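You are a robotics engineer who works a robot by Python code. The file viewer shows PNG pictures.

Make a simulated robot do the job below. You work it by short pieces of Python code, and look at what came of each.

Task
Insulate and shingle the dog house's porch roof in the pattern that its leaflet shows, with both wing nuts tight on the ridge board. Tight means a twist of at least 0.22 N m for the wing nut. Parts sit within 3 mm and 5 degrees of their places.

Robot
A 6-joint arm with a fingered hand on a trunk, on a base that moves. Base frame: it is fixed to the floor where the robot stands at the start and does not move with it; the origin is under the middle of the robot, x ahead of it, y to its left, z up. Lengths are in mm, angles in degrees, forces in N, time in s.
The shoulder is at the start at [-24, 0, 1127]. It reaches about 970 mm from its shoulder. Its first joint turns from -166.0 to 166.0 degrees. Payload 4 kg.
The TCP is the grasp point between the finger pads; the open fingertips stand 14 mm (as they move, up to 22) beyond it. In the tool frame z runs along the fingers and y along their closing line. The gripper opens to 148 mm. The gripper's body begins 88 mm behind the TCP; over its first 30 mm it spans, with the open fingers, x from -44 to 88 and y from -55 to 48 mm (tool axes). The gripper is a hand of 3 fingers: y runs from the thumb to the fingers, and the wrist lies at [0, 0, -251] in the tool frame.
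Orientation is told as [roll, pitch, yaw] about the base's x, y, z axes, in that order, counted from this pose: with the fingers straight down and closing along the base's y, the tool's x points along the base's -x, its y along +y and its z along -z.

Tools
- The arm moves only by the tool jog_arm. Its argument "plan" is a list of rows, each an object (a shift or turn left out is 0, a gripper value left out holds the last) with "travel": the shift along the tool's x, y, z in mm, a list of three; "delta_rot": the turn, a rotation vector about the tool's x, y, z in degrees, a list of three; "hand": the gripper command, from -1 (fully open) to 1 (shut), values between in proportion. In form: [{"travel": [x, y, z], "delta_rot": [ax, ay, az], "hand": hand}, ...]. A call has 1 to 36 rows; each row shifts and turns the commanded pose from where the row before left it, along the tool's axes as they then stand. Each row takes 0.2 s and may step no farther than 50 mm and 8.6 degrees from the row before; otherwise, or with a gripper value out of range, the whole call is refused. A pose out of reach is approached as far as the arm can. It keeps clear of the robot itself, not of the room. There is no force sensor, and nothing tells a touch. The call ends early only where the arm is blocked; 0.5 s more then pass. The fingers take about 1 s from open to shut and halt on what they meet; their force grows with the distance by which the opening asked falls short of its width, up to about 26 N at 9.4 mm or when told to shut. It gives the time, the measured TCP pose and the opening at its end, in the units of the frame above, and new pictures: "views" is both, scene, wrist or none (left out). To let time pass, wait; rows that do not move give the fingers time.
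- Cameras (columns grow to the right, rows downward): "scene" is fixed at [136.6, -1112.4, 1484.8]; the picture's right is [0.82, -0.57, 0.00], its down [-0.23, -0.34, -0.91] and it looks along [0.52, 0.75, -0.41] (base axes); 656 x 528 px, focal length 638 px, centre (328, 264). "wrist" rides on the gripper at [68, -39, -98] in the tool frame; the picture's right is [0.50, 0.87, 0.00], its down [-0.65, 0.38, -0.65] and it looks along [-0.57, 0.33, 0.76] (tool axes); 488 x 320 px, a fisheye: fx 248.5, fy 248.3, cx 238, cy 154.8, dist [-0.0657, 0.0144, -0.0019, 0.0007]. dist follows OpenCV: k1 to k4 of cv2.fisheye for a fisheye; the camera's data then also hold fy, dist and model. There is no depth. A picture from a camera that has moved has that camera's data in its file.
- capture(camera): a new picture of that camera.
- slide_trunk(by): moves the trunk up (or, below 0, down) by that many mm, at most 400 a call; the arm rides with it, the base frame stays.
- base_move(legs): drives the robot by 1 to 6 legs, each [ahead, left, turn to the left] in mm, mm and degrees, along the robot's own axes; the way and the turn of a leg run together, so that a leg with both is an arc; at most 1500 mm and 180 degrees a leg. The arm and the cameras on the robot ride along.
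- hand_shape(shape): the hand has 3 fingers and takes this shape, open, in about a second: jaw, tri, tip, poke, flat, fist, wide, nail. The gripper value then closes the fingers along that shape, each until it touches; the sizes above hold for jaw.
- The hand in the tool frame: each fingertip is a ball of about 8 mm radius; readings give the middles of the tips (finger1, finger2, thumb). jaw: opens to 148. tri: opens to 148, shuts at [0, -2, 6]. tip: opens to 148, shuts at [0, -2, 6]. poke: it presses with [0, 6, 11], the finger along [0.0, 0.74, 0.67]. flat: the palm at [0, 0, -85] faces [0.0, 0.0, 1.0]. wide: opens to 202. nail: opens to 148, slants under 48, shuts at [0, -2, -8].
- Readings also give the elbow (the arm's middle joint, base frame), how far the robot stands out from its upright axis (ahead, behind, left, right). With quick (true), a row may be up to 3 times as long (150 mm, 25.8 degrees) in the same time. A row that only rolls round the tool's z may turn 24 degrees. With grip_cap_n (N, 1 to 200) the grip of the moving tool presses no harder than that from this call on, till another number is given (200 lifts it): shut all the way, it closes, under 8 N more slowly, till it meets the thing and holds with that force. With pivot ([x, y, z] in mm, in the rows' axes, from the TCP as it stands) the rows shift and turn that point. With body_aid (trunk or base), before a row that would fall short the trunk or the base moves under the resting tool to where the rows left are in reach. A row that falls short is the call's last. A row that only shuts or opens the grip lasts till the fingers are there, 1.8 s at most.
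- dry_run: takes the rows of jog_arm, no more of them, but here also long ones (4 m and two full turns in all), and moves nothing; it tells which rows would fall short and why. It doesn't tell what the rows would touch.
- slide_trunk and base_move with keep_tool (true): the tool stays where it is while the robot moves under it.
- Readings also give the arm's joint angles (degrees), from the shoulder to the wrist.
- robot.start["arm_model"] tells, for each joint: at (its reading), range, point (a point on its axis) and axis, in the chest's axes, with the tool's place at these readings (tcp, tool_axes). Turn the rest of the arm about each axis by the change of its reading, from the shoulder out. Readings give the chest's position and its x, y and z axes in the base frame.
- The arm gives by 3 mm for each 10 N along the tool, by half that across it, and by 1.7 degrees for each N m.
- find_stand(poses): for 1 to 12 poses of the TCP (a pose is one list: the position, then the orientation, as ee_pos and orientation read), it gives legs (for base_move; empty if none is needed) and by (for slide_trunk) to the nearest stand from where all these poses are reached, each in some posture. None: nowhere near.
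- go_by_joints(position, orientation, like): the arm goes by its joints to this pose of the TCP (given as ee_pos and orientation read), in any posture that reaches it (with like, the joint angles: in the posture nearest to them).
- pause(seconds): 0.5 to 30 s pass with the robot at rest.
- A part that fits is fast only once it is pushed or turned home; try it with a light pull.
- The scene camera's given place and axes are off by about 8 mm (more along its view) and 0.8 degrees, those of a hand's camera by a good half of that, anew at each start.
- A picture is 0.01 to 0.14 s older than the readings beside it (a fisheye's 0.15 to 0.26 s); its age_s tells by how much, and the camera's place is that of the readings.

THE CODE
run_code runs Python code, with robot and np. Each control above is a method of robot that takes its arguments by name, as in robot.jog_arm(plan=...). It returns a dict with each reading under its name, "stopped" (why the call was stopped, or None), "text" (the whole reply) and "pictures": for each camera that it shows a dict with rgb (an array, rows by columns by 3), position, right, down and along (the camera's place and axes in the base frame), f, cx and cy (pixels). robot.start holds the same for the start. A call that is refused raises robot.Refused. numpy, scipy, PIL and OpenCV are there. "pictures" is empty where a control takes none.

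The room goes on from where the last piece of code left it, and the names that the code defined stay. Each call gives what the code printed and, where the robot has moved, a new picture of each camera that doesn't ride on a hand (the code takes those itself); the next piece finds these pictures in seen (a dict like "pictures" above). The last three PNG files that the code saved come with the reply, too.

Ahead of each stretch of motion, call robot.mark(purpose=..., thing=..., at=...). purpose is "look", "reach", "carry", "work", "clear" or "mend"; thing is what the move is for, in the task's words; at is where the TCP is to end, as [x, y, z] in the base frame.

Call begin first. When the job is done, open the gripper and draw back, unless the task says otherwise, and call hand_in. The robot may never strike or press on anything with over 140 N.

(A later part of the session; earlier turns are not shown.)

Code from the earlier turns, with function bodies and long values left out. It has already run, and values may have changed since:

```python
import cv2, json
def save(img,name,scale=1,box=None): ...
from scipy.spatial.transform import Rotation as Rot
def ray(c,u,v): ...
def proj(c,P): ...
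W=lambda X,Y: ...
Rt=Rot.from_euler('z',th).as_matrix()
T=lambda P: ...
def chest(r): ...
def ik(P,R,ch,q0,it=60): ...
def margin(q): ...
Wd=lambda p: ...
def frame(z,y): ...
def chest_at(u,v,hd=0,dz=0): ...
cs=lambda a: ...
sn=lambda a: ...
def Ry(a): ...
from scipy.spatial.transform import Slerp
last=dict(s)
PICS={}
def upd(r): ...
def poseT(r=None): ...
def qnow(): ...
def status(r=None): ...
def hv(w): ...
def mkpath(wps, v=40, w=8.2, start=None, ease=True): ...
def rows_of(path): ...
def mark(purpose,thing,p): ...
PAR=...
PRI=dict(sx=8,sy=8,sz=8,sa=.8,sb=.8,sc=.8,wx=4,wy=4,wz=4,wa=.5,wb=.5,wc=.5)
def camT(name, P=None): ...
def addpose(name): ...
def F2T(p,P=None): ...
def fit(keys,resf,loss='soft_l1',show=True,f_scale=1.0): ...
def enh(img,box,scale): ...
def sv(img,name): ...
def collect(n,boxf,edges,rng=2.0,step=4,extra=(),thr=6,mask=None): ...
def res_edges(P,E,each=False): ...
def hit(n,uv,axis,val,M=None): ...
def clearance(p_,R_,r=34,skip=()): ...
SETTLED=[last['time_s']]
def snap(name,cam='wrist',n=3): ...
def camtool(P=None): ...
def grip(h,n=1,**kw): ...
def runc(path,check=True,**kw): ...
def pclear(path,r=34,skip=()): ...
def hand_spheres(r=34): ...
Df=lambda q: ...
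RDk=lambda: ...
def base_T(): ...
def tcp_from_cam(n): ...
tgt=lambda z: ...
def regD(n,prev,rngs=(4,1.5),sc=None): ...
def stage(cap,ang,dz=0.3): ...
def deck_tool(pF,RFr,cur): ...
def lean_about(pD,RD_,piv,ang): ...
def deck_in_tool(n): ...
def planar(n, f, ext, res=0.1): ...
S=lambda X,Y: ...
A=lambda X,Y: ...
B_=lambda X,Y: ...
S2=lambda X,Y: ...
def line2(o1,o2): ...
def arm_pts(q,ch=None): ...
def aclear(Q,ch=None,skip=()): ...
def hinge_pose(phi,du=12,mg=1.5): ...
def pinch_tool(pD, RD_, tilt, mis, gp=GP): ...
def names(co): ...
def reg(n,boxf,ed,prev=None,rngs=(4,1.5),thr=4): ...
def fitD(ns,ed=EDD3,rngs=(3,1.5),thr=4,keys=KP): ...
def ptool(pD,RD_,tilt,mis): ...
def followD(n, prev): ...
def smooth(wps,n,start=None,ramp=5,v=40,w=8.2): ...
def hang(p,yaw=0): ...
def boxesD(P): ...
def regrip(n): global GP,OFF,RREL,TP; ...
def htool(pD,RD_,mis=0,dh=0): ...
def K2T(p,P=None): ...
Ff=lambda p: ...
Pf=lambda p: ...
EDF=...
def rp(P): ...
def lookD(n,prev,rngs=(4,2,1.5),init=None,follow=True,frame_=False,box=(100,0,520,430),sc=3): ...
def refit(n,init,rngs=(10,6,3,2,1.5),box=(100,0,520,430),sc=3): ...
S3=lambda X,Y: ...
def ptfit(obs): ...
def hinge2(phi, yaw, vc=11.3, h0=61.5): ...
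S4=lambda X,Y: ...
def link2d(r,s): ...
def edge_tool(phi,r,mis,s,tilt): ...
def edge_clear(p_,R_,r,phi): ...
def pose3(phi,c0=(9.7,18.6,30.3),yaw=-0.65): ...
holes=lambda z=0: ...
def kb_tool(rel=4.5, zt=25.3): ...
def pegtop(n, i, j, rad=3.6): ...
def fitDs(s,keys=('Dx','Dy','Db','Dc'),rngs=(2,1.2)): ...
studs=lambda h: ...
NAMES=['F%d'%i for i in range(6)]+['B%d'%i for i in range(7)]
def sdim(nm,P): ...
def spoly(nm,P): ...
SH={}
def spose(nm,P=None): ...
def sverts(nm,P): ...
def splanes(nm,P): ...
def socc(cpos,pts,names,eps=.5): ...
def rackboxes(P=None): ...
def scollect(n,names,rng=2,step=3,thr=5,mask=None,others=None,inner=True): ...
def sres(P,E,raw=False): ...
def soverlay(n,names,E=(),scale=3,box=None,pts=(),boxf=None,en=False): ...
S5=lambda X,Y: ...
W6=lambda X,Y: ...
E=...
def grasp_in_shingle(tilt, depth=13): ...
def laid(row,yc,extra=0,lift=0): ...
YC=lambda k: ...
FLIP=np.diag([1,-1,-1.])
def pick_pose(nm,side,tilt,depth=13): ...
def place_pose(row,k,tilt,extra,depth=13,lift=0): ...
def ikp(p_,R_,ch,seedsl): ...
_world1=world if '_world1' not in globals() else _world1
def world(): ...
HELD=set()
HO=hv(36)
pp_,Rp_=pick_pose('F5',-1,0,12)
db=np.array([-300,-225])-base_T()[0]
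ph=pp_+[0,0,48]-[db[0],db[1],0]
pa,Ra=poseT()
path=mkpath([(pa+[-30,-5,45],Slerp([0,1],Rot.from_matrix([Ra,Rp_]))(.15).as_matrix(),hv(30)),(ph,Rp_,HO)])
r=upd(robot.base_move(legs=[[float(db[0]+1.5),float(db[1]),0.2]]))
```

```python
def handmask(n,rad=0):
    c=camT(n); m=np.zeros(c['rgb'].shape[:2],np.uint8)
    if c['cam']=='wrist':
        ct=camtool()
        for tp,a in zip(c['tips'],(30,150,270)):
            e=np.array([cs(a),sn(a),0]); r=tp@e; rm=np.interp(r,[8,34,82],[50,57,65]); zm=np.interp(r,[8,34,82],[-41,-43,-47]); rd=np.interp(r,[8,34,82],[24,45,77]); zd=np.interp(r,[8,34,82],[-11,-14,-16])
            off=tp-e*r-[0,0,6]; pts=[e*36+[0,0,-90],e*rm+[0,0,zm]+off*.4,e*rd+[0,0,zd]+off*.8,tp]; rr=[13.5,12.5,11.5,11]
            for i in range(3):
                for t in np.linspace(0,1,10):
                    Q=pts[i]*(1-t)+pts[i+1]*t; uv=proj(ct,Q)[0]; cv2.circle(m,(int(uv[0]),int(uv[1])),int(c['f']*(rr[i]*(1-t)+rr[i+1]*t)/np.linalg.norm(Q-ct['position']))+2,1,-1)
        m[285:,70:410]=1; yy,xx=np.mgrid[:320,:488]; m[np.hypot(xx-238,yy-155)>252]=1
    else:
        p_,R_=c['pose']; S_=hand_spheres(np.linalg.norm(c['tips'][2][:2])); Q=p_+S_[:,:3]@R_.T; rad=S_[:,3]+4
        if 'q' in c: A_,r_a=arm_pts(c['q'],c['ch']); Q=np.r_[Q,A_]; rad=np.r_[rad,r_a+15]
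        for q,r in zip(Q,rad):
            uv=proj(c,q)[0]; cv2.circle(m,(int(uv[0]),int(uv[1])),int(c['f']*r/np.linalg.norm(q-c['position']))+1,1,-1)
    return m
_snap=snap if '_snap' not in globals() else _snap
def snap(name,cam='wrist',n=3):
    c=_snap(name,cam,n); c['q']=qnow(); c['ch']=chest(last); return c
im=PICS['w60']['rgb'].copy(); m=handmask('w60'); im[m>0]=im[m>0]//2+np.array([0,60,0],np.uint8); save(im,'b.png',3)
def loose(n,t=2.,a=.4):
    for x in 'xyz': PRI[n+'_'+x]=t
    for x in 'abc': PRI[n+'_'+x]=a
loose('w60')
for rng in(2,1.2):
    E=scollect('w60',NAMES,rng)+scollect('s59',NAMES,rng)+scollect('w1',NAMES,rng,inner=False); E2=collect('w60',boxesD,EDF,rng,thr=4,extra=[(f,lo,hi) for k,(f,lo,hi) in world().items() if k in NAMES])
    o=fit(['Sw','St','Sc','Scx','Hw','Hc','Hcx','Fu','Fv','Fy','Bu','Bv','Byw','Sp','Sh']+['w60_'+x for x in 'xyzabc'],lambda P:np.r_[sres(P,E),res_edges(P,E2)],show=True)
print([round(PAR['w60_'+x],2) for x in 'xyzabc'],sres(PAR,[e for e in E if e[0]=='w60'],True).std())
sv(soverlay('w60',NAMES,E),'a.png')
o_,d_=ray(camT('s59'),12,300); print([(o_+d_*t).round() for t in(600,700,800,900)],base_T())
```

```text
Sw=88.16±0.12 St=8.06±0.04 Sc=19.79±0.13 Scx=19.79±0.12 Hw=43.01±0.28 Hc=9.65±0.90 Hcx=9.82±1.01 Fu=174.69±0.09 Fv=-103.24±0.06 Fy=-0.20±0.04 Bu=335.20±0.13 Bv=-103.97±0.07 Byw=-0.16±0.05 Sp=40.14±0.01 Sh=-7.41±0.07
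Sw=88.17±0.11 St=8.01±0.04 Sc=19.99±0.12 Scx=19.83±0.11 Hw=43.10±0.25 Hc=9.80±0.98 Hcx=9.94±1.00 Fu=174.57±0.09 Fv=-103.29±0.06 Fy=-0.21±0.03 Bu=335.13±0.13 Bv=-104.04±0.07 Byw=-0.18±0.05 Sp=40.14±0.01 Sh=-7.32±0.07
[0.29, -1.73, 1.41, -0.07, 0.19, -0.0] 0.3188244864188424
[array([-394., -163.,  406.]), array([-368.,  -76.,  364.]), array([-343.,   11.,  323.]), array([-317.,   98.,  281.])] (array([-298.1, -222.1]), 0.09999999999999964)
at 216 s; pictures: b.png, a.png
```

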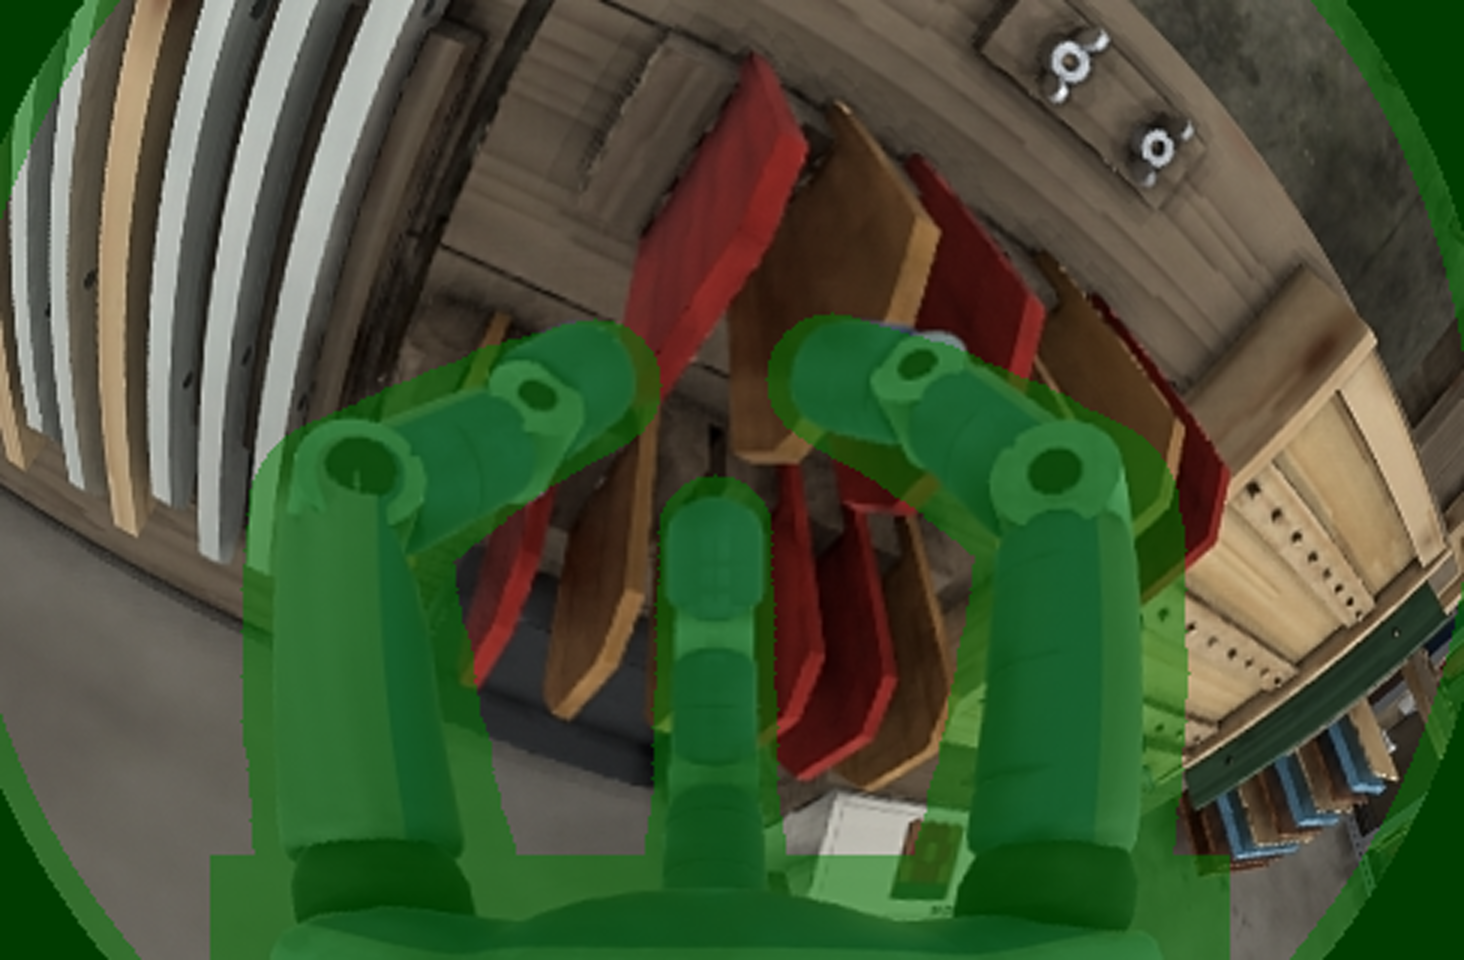

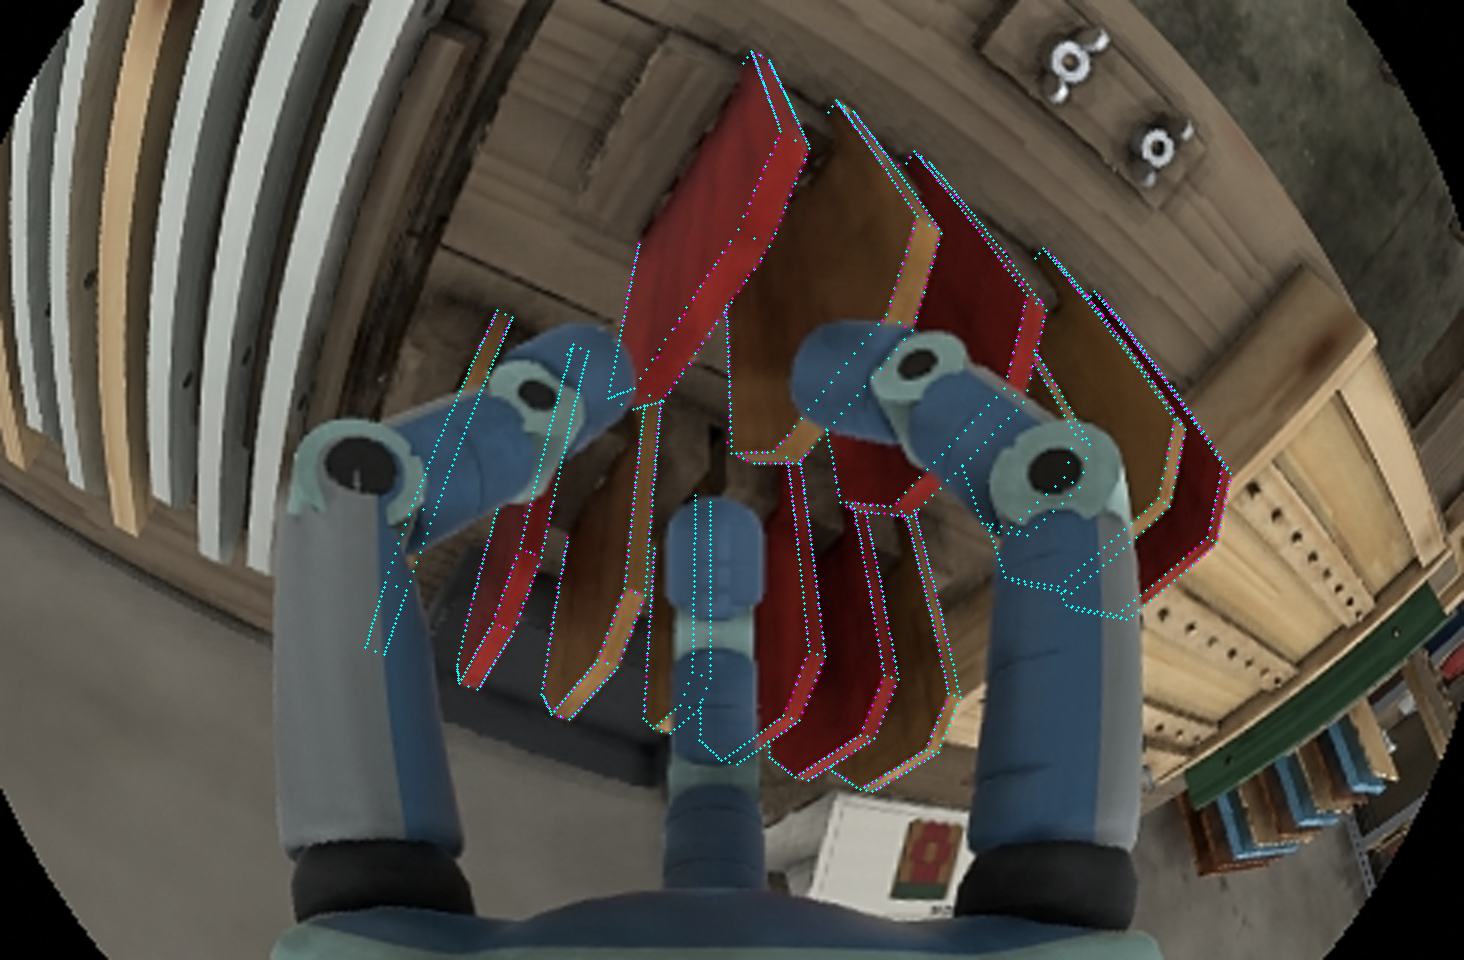

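```python
sv(enh(PICS['w0']['rgb'],(270,0,488,130),6),'a.png')
save(PICS['s48']['rgb'],'b.png',4,(0,300,200,528))
for xy in((385,165),(450,182),(918,325)): print('foot',F2T(hit('w0',W(*xy),2,-835+6.6)).round())
for h in(-835,-750,-650): print(h,[(F2T(hit('w0',W(*xy),2,h+6.6))-T([0,0,835])*[1,1,0]).round() for xy in((872,30),(897,80),(950,128),(1000,150),(1055,208))])
r=robot.dry_run(plan=rows_of(mkpath([(np.array([100,0,260.]),Slerp([0,1],Rot.from_matrix([Rp_,place_pose(0,3,0,5)[1]]))(.6).as_matrix()),place_pose(0,3,0,5,lift=20)],v=80,w=16))); print(r['text'])
```

```text
foot [  74. -467. -835.]
foot [  79. -324. -835.]
foot [  71.  658. -835.]
-835 [array([  38., -133., -835.]), array([ 107.,  -54., -835.]), array([ 148.,   77., -835.]), array([ 141.,  188., -835.]), array([ 193.,  358., -835.])]
-750 [array([  35., -153., -750.]), array([  99.,  -79., -750.]), array([ 138.,   43., -750.]), array([ 132.,  147., -750.]), array([ 180.,  305., -750.])]
-650 [array([  32., -177., -650.]), array([  91., -109., -650.]), array([ 126.,    4., -650.]), array([ 120.,   99., -650.]), array([ 165.,  244., -650.])]
every row is in reach
fingertips at the last pose, as now bent (base frame): [[525.0, -26.0, 904.0], [518.0, 17.0, 903.0], [527.0, -4.0, 940.0]]
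at 216 s; pictures: scene, a.png, b.png
```

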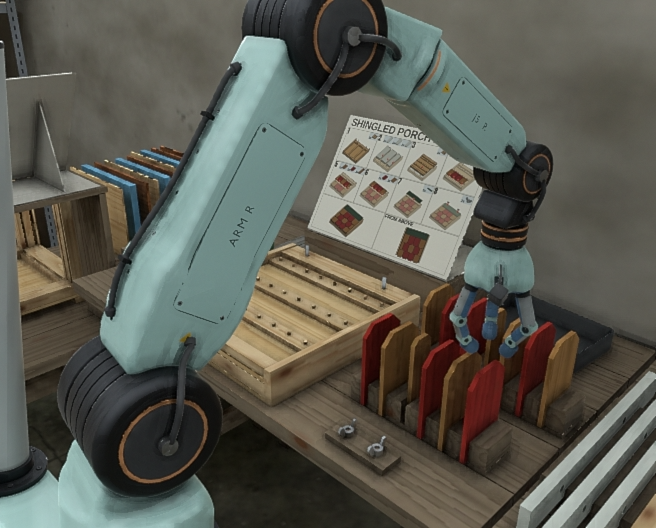

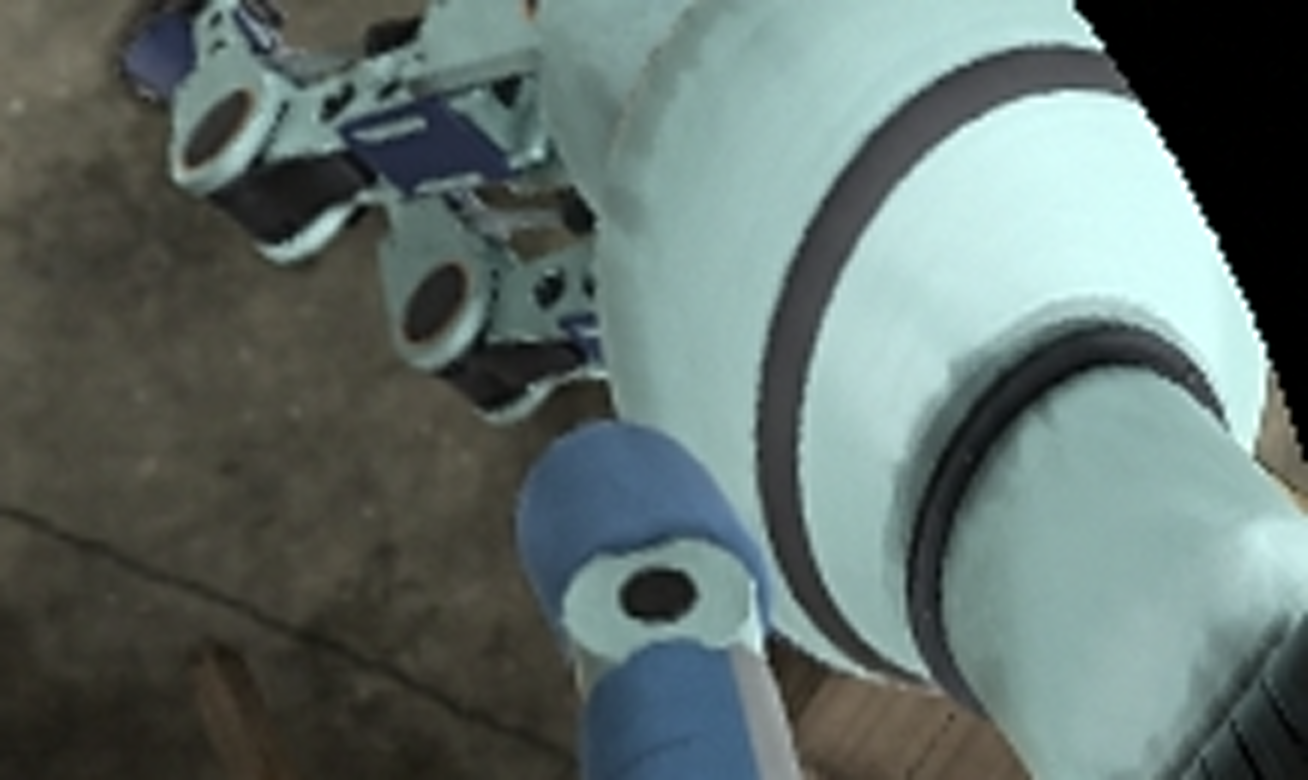

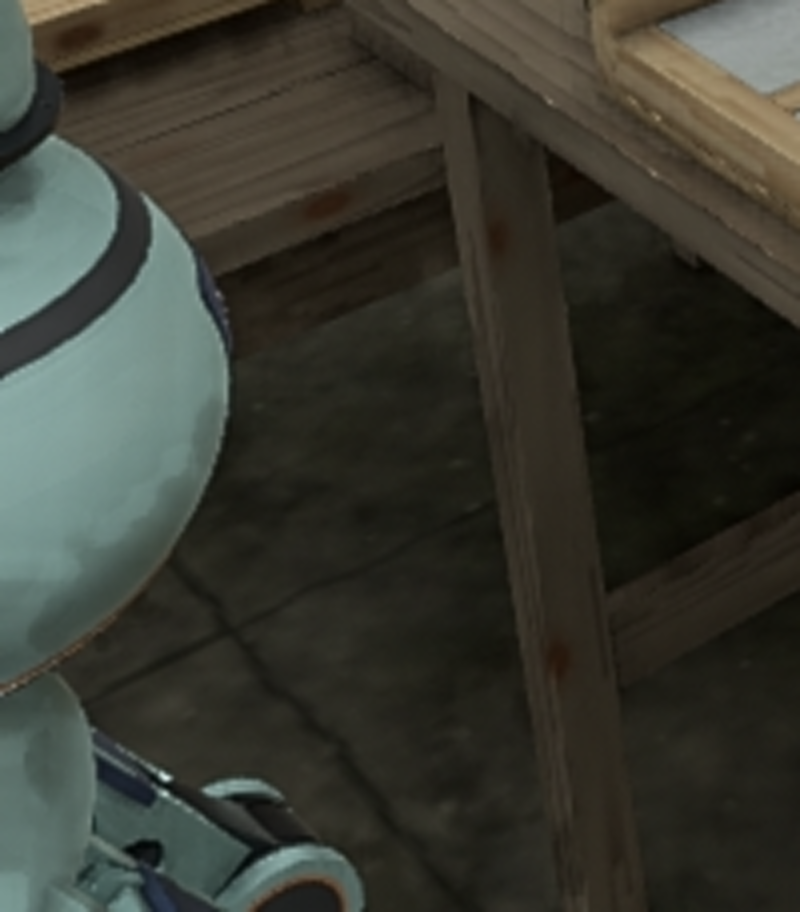

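```python
def dry(pl,via=np.array([100,0,260.])):
    pa,Ra=poseT(); r=robot.dry_run(plan=rows_of(mkpath([(via,Slerp([0,1],Rot.from_matrix([Ra,pl[1]]))(.6).as_matrix()),pl],v=60,w=12))); return r['text'][:300].replace('\n',' | ')
for k in(-3,-1,1,3): print(k,place_pose(0,k,0,5)[0],dry(place_pose(0,k,0,5)))
p_,R_=place_pose(0,-1,0,5)
for du in(-30,-60,-90,-120): print(du,dry((p_+[du,0,0],R_)))
```

```text
-3 [15.3 74.7 61.7] every row is in reach | fingertips at the last pose, as now bent (base frame): [[566.0, -293.0, 884.0], [559.0, -249.0, 883.0], [569.0, -270.0, 920.0]]
-1 [ 16.8 164.6  61.8] every row is in reach | fingertips at the last pose, as now bent (base frame): [[553.0, -204.0, 884.0], [546.0, -160.0, 883.0], [555.0, -181.0, 920.0]]
1 [ 18.2 254.5  61.9] every row is in reach | fingertips at the last pose, as now bent (base frame): [[538.0, -115.0, 884.0], [531.0, -72.0, 883.0], [541.0, -92.0, 920.0]]
3 [ 19.7 344.4  61.9] every row is in reach | fingertips at the last pose, as now bent (base frame): [[524.0, -26.0, 884.0], [517.0, 17.0, 883.0], [527.0, -4.0, 920.0]]
-30 every row is in reach | fingertips at the last pose, as now bent (base frame): [[523.0, -209.0, 884.0], [516.0, -166.0, 883.0], [525.0, -186.0, 920.0]]
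-60 every row is in reach | fingertips at the last pose, as now bent (base frame): [[493.0, -214.0, 884.0], [486.0, -171.0, 883.0], [496.0, -191.0, 920.0]]
-90 every row is in reach | fingertips at the last pose, as now bent (base frame): [[464.0, -219.0, 884.0], [457.0, -176.0, 883.0], [466.0, -197.0, 920.0]]
-120 every row is in reach | fingertips at the last pose, as now bent (base frame): [[434.0, -224.0, 884.0], [427.0, -181.0, 883.0], [437.0, -202.0, 920.0]]
at 216 s; pictures: scene
```

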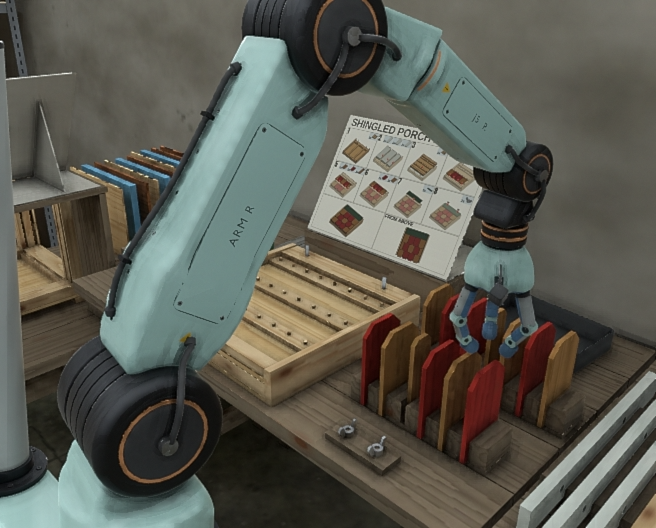

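```python
snap('s60','scene'); sv(enh(PICS['s60']['rgb'],(0,330,260,528),5),'a.png')
for uv in((5,470),(5,5)):
    o_,d_=ray(camT('s60'),*uv); print([(o_+d_*t).round() for t in(500,600,700,800,900,1000)])
print(T(last['chest position']),o_)
```

```text
[array([-461., -299.,  353.]), array([-444., -222.,  292.]), array([-427., -144.,  231.]), array([-409.,  -67.,  170.]), array([-392.,   11.,  109.]), array([-375.,   88.,   49.])]
[array([-375., -217.,  638.]), array([-340., -124.,  634.]), array([-306.,  -30.,  630.]), array([-271.,   64.,  626.]), array([-237.,  158.,  622.]), array([-202.,  252.,  618.])]
[-351.9 -222.7  295.1] [-546.9 -686.4  657.1]
at 216 s; pictures: a.png
```

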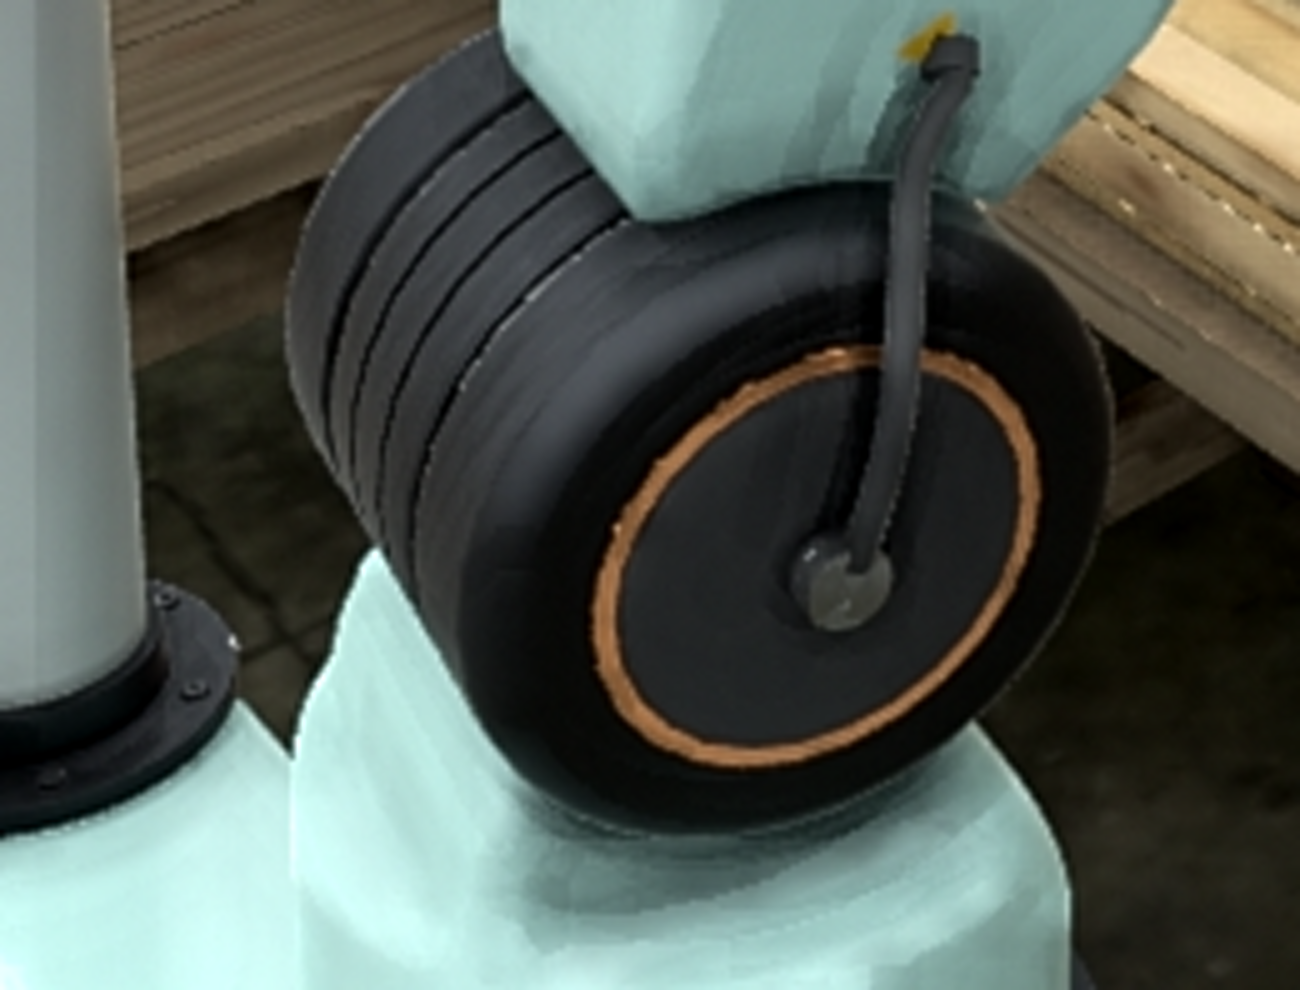

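```python
def flip(nm):
    p_,R_=spose(nm); SH[nm]=(p_+R_@[0,0,PAR['St']],R_@FLIP)
pp_,Rp_=pick_pose('F5',-1,0,12); pc,Rc=tcp_from_cam('w60'); pa,Ra=poseT(); OFF=pc-pa; print(OFF)
path=smooth([(pp_-OFF+[0,1.5,22],Rp_),(pp_-OFF,Rp_)],5,ramp=2); print(min(clearance(p_+OFF,R_,26) for p_,R_,h in path))
mark('reach','red shingle',pp_); runc(path)
grip(1.0,grip_cap_n=12)
for i in range(3):
    upd(robot.pause(seconds=0.5)); print(last['time_s'],last['fingertips'],last['width'])
SETTLED[0]=last['time_s']
snap('w61'); addpose('w61'); loose('w61')
for x in 'xyzabc': PAR['w61_'+x]=PAR['w60_'+x]
sv(soverlay('w61',NAMES),'a.png')
```

```text
[ 0.1 -1.9 -1. ]
(5.0, 'F5', 26)
rows 5 err 0.0 margin 45 max dq [0. 1. 1. 0. 2. 0.] end [   9.   23.  102.    2.   47. -100.]
t 217.2 T [ 174.1 -297.5  137.4] z [-0.007, 0.004, -1.0] y [0.007, 1.0, 0.003] w 33.8 q [   9.   23.  102.    2.   48. -100.] stop None
t 218.5 T [ 174.3 -297.4  137.4] z [-0.007, 0.004, -1.0] y [0.007, 1.0, 0.003] w 10.8 q [   9.   23.  102.    2.   48. -100.] stop None
[[12.7, 8.5, 5.3], [-9.6, 6.2, 6.4], [0.2, -13.7, 6.3]]
219.0 [[7.4, 5.4, 4.0], [-6.7, 6.2, 3.5], [0.1, -12.9, 5.2]] 10.5
219.5 [[7.4, 5.4, 4.0], [-5.9, 4.9, 4.3], [0.0, -13.0, 5.9]] 9.5
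220.0 [[7.9, 4.4, 4.2], [-5.9, 4.9, 4.3], [0.0, -13.0, 5.9]] 9.5
at 220 s; pictures: scene, a.png
```

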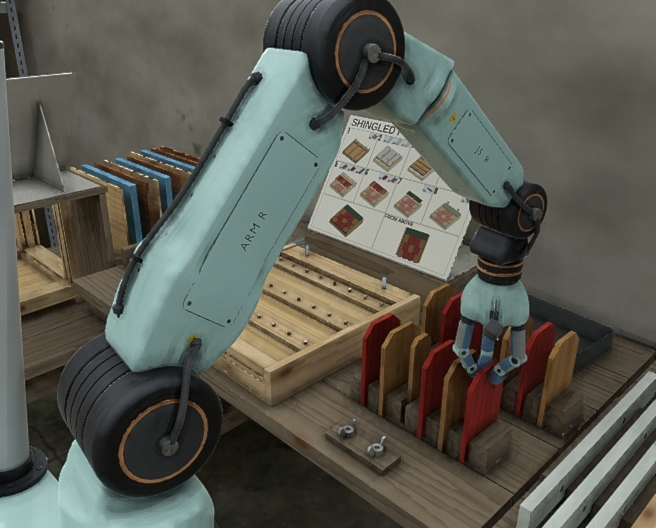

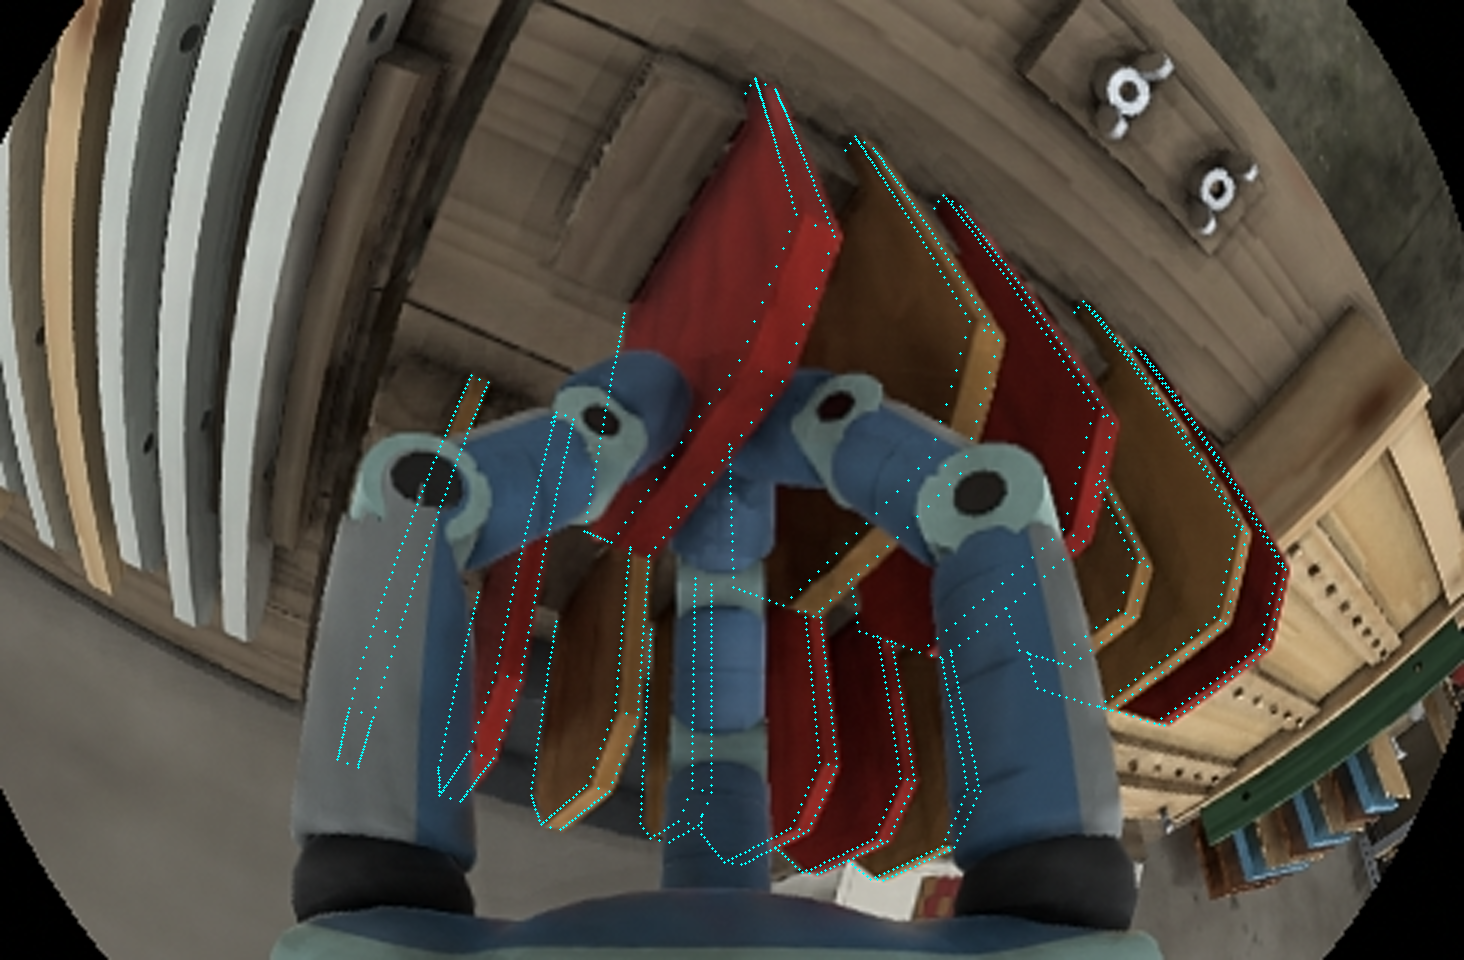

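```python
flip('F5'); HELD.add('F5')
def sh_in_tool(nm,n):
    pc,Rc=tcp_from_cam(n); p_,R_=spose(nm); return Rc.T@(p_-pc),Rc.T@R_
def sh_follow(nm,n,rel):
    pc,Rc=tcp_from_cam(n); SH[nm]=(pc+Rc@rel[0],Rc@rel[1])
def sfit(nm,ns,rngs=(3,2,1.2),extra=None,keys=(),pri=None,dk='xyzabc'):
    for rng in rngs:
        E=sum([scollect(n,[nm],rng,thr=4) for n in ns],[])
        for k in 'xyzabc': PAR[nm+'d'+k]=0.
        for k in dk: PRI[nm+'d'+k]=(pri or {}).get(k,4 if k in 'xyz' else 6)
        fit([nm+'d'+k for k in dk]+list(keys),lambda P:np.r_[sres(P,E),extra(P) if extra else []],show=False)
        ps=spose(nm)
        for k in 'xyzabc': PAR.pop(nm+'d'+k); PRI.pop(nm+'d'+k,None)
        SH[nm]=ps
    r=sres(PAR,E,True); print(nm,'n',len(r),'rms',round(float(r.std()),2)); return E
RNOM=grasp_in_shingle(0)[1].T
def relinfo(rel): print('tail in tool',rel[0],'tilt',np.degrees(Rot.from_matrix(rel[1]@RNOM.T).as_rotvec()))
sfit('F5',['w61']); rel=sh_in_tool('F5','w61'); relinfo(rel)
pa,Ra=poseT(); path=smooth([(pa+[0,0,75],Ra)],6,ramp=2.5); mark('carry','red shingle',path[-1][0]); runc(path)
snap('w62'); snap('s62','scene',6); addpose('w62'); loose('w62'); print(last['fingertips'])
for x in 'xyzabc': PAR['w62_'+x]=PAR['w61_'+x]
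sh_follow('F5','w62',rel); sv(soverlay('w62',NAMES),'a.png'); sv(soverlay('s62',['F5'],scale=8,box=(440,300,560,460)),'b.png')
```

```text
F5 n 88 rms 0.32
tail in tool [ 0.8 -0.4 -6.6] tilt [-0.3 -0.9 -0.4]
rows 6 err 0.0 margin 45 max dq [0. 2. 1. 0. 3. 0.] end [  9.  17.  97.   1.  58. -99.]
t 221.5 T [ 173.3 -299.6  212.3] z [-0.002, 0.002, -1.0] y [0.007, 1.0, 0.002] w 9.7 q [  10.   17.   98.    2.   58. -100.] stop None
[[6.6, 5.2, 2.5], [-5.8, 4.7, 3.9], [-0.2, -13.3, 5.9]]
at 222 s; pictures: scene, a.png, b.png
```

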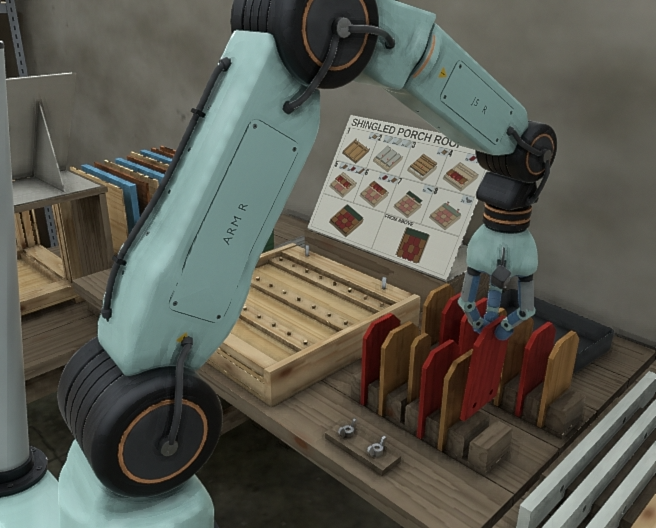

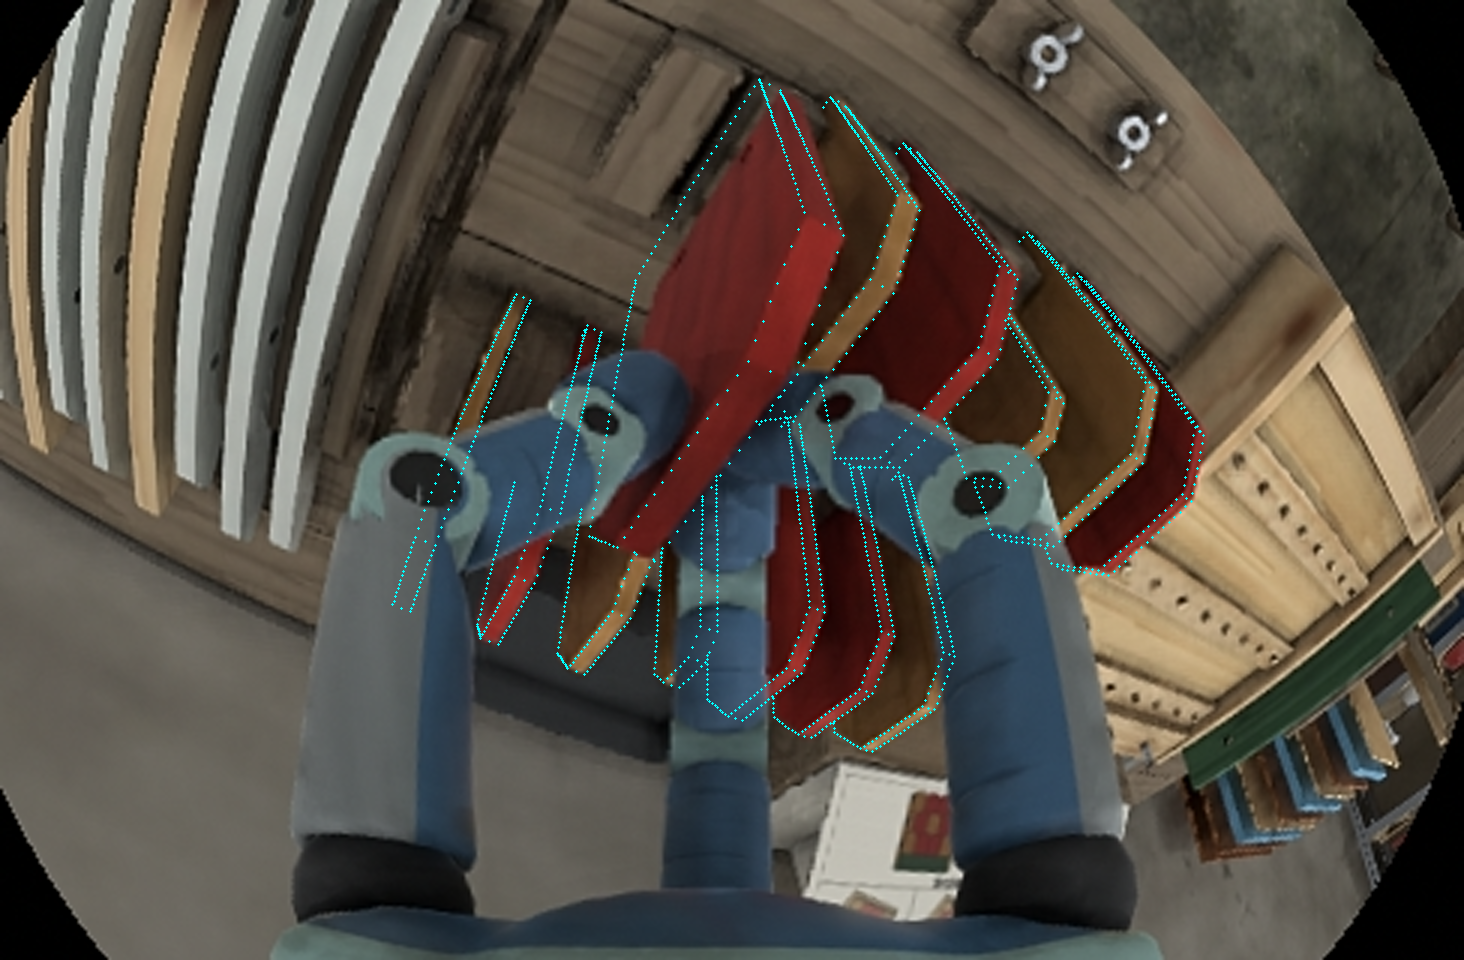

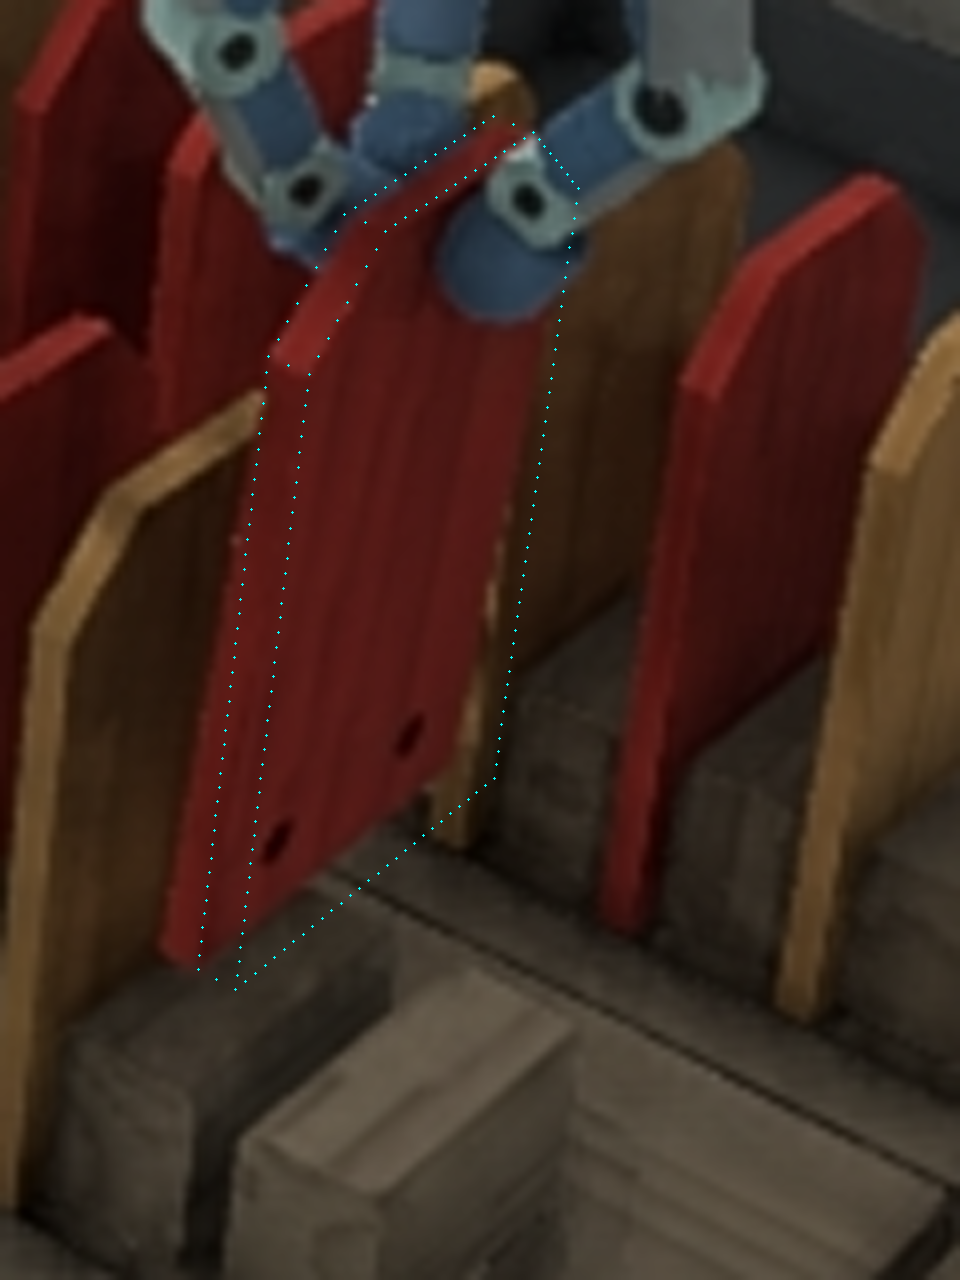

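```python
def sh_rot(nm,n,rv):
    # turn the shingle about the pinch, rv in tool axes
    pc,Rc=tcp_from_cam(n); piv=pc+Rc@[0,-4,5]; dR=Rc@Rot.from_rotvec(np.radians(rv)).as_matrix()@Rc.T; p_,R_=SH[nm]; SH[nm]=(piv+dR@(p_-piv),dR@R_)
sh_rot('F5','w62',[-4.3,0,0])
INRACK=lambda:[n for n in NAMES if n not in SH]
_hm=handmask
def hm2(n):
    if n!='s62': return _hm(n)
    m=np.zeros((528,656),np.uint8); m[:345]=1; return m
handmask=hm2
for rng in(3,2,1.2):
    Eo=scollect('w62',INRACK(),1.5)
    E=sfit('F5',['w62','s62'],rngs=(rng,),extra=lambda P:sres(P,Eo),keys=['Sl']+['w62_'+x for x in 'xyzabc'] if rng<3 else [])
handmask=_hm
print(PAR['Sl'],[round(PAR['w62_'+x],2) for x in 'xyzabc']); rel=sh_in_tool('F5','w62'); relinfo(rel)
p_,R_=SH['F5']; f=lambda a,b:p_+np.c_[120+a,b,np.full(len(a),PAR['St'])]@R_.T
A1=planar('s62',f,50,.125); A2=planar('w62',f,50,.125); sv(np.hstack([enh(A1,(0,0,800,800),1),enh(A2,(0,0,800,800),1)]),'c.png')
sv(soverlay('w62',NAMES,E),'a.png'); sv(soverlay('s62',['F5'],E,scale=8,box=(440,300,560,460)),'b.png')
```

```text
F5 n 162 rms 0.77
F5 n 167 rms 0.58
F5 n 169 rms 0.36
149.80958113256472 [1.87, -0.99, -0.06, 0.16, 0.08, -0.05]
tail in tool [ 0.5 -1.  -6.4] tilt [-3.7 -0.8 -0.5]
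at 222 s; pictures: c.png, a.png, b.png
```

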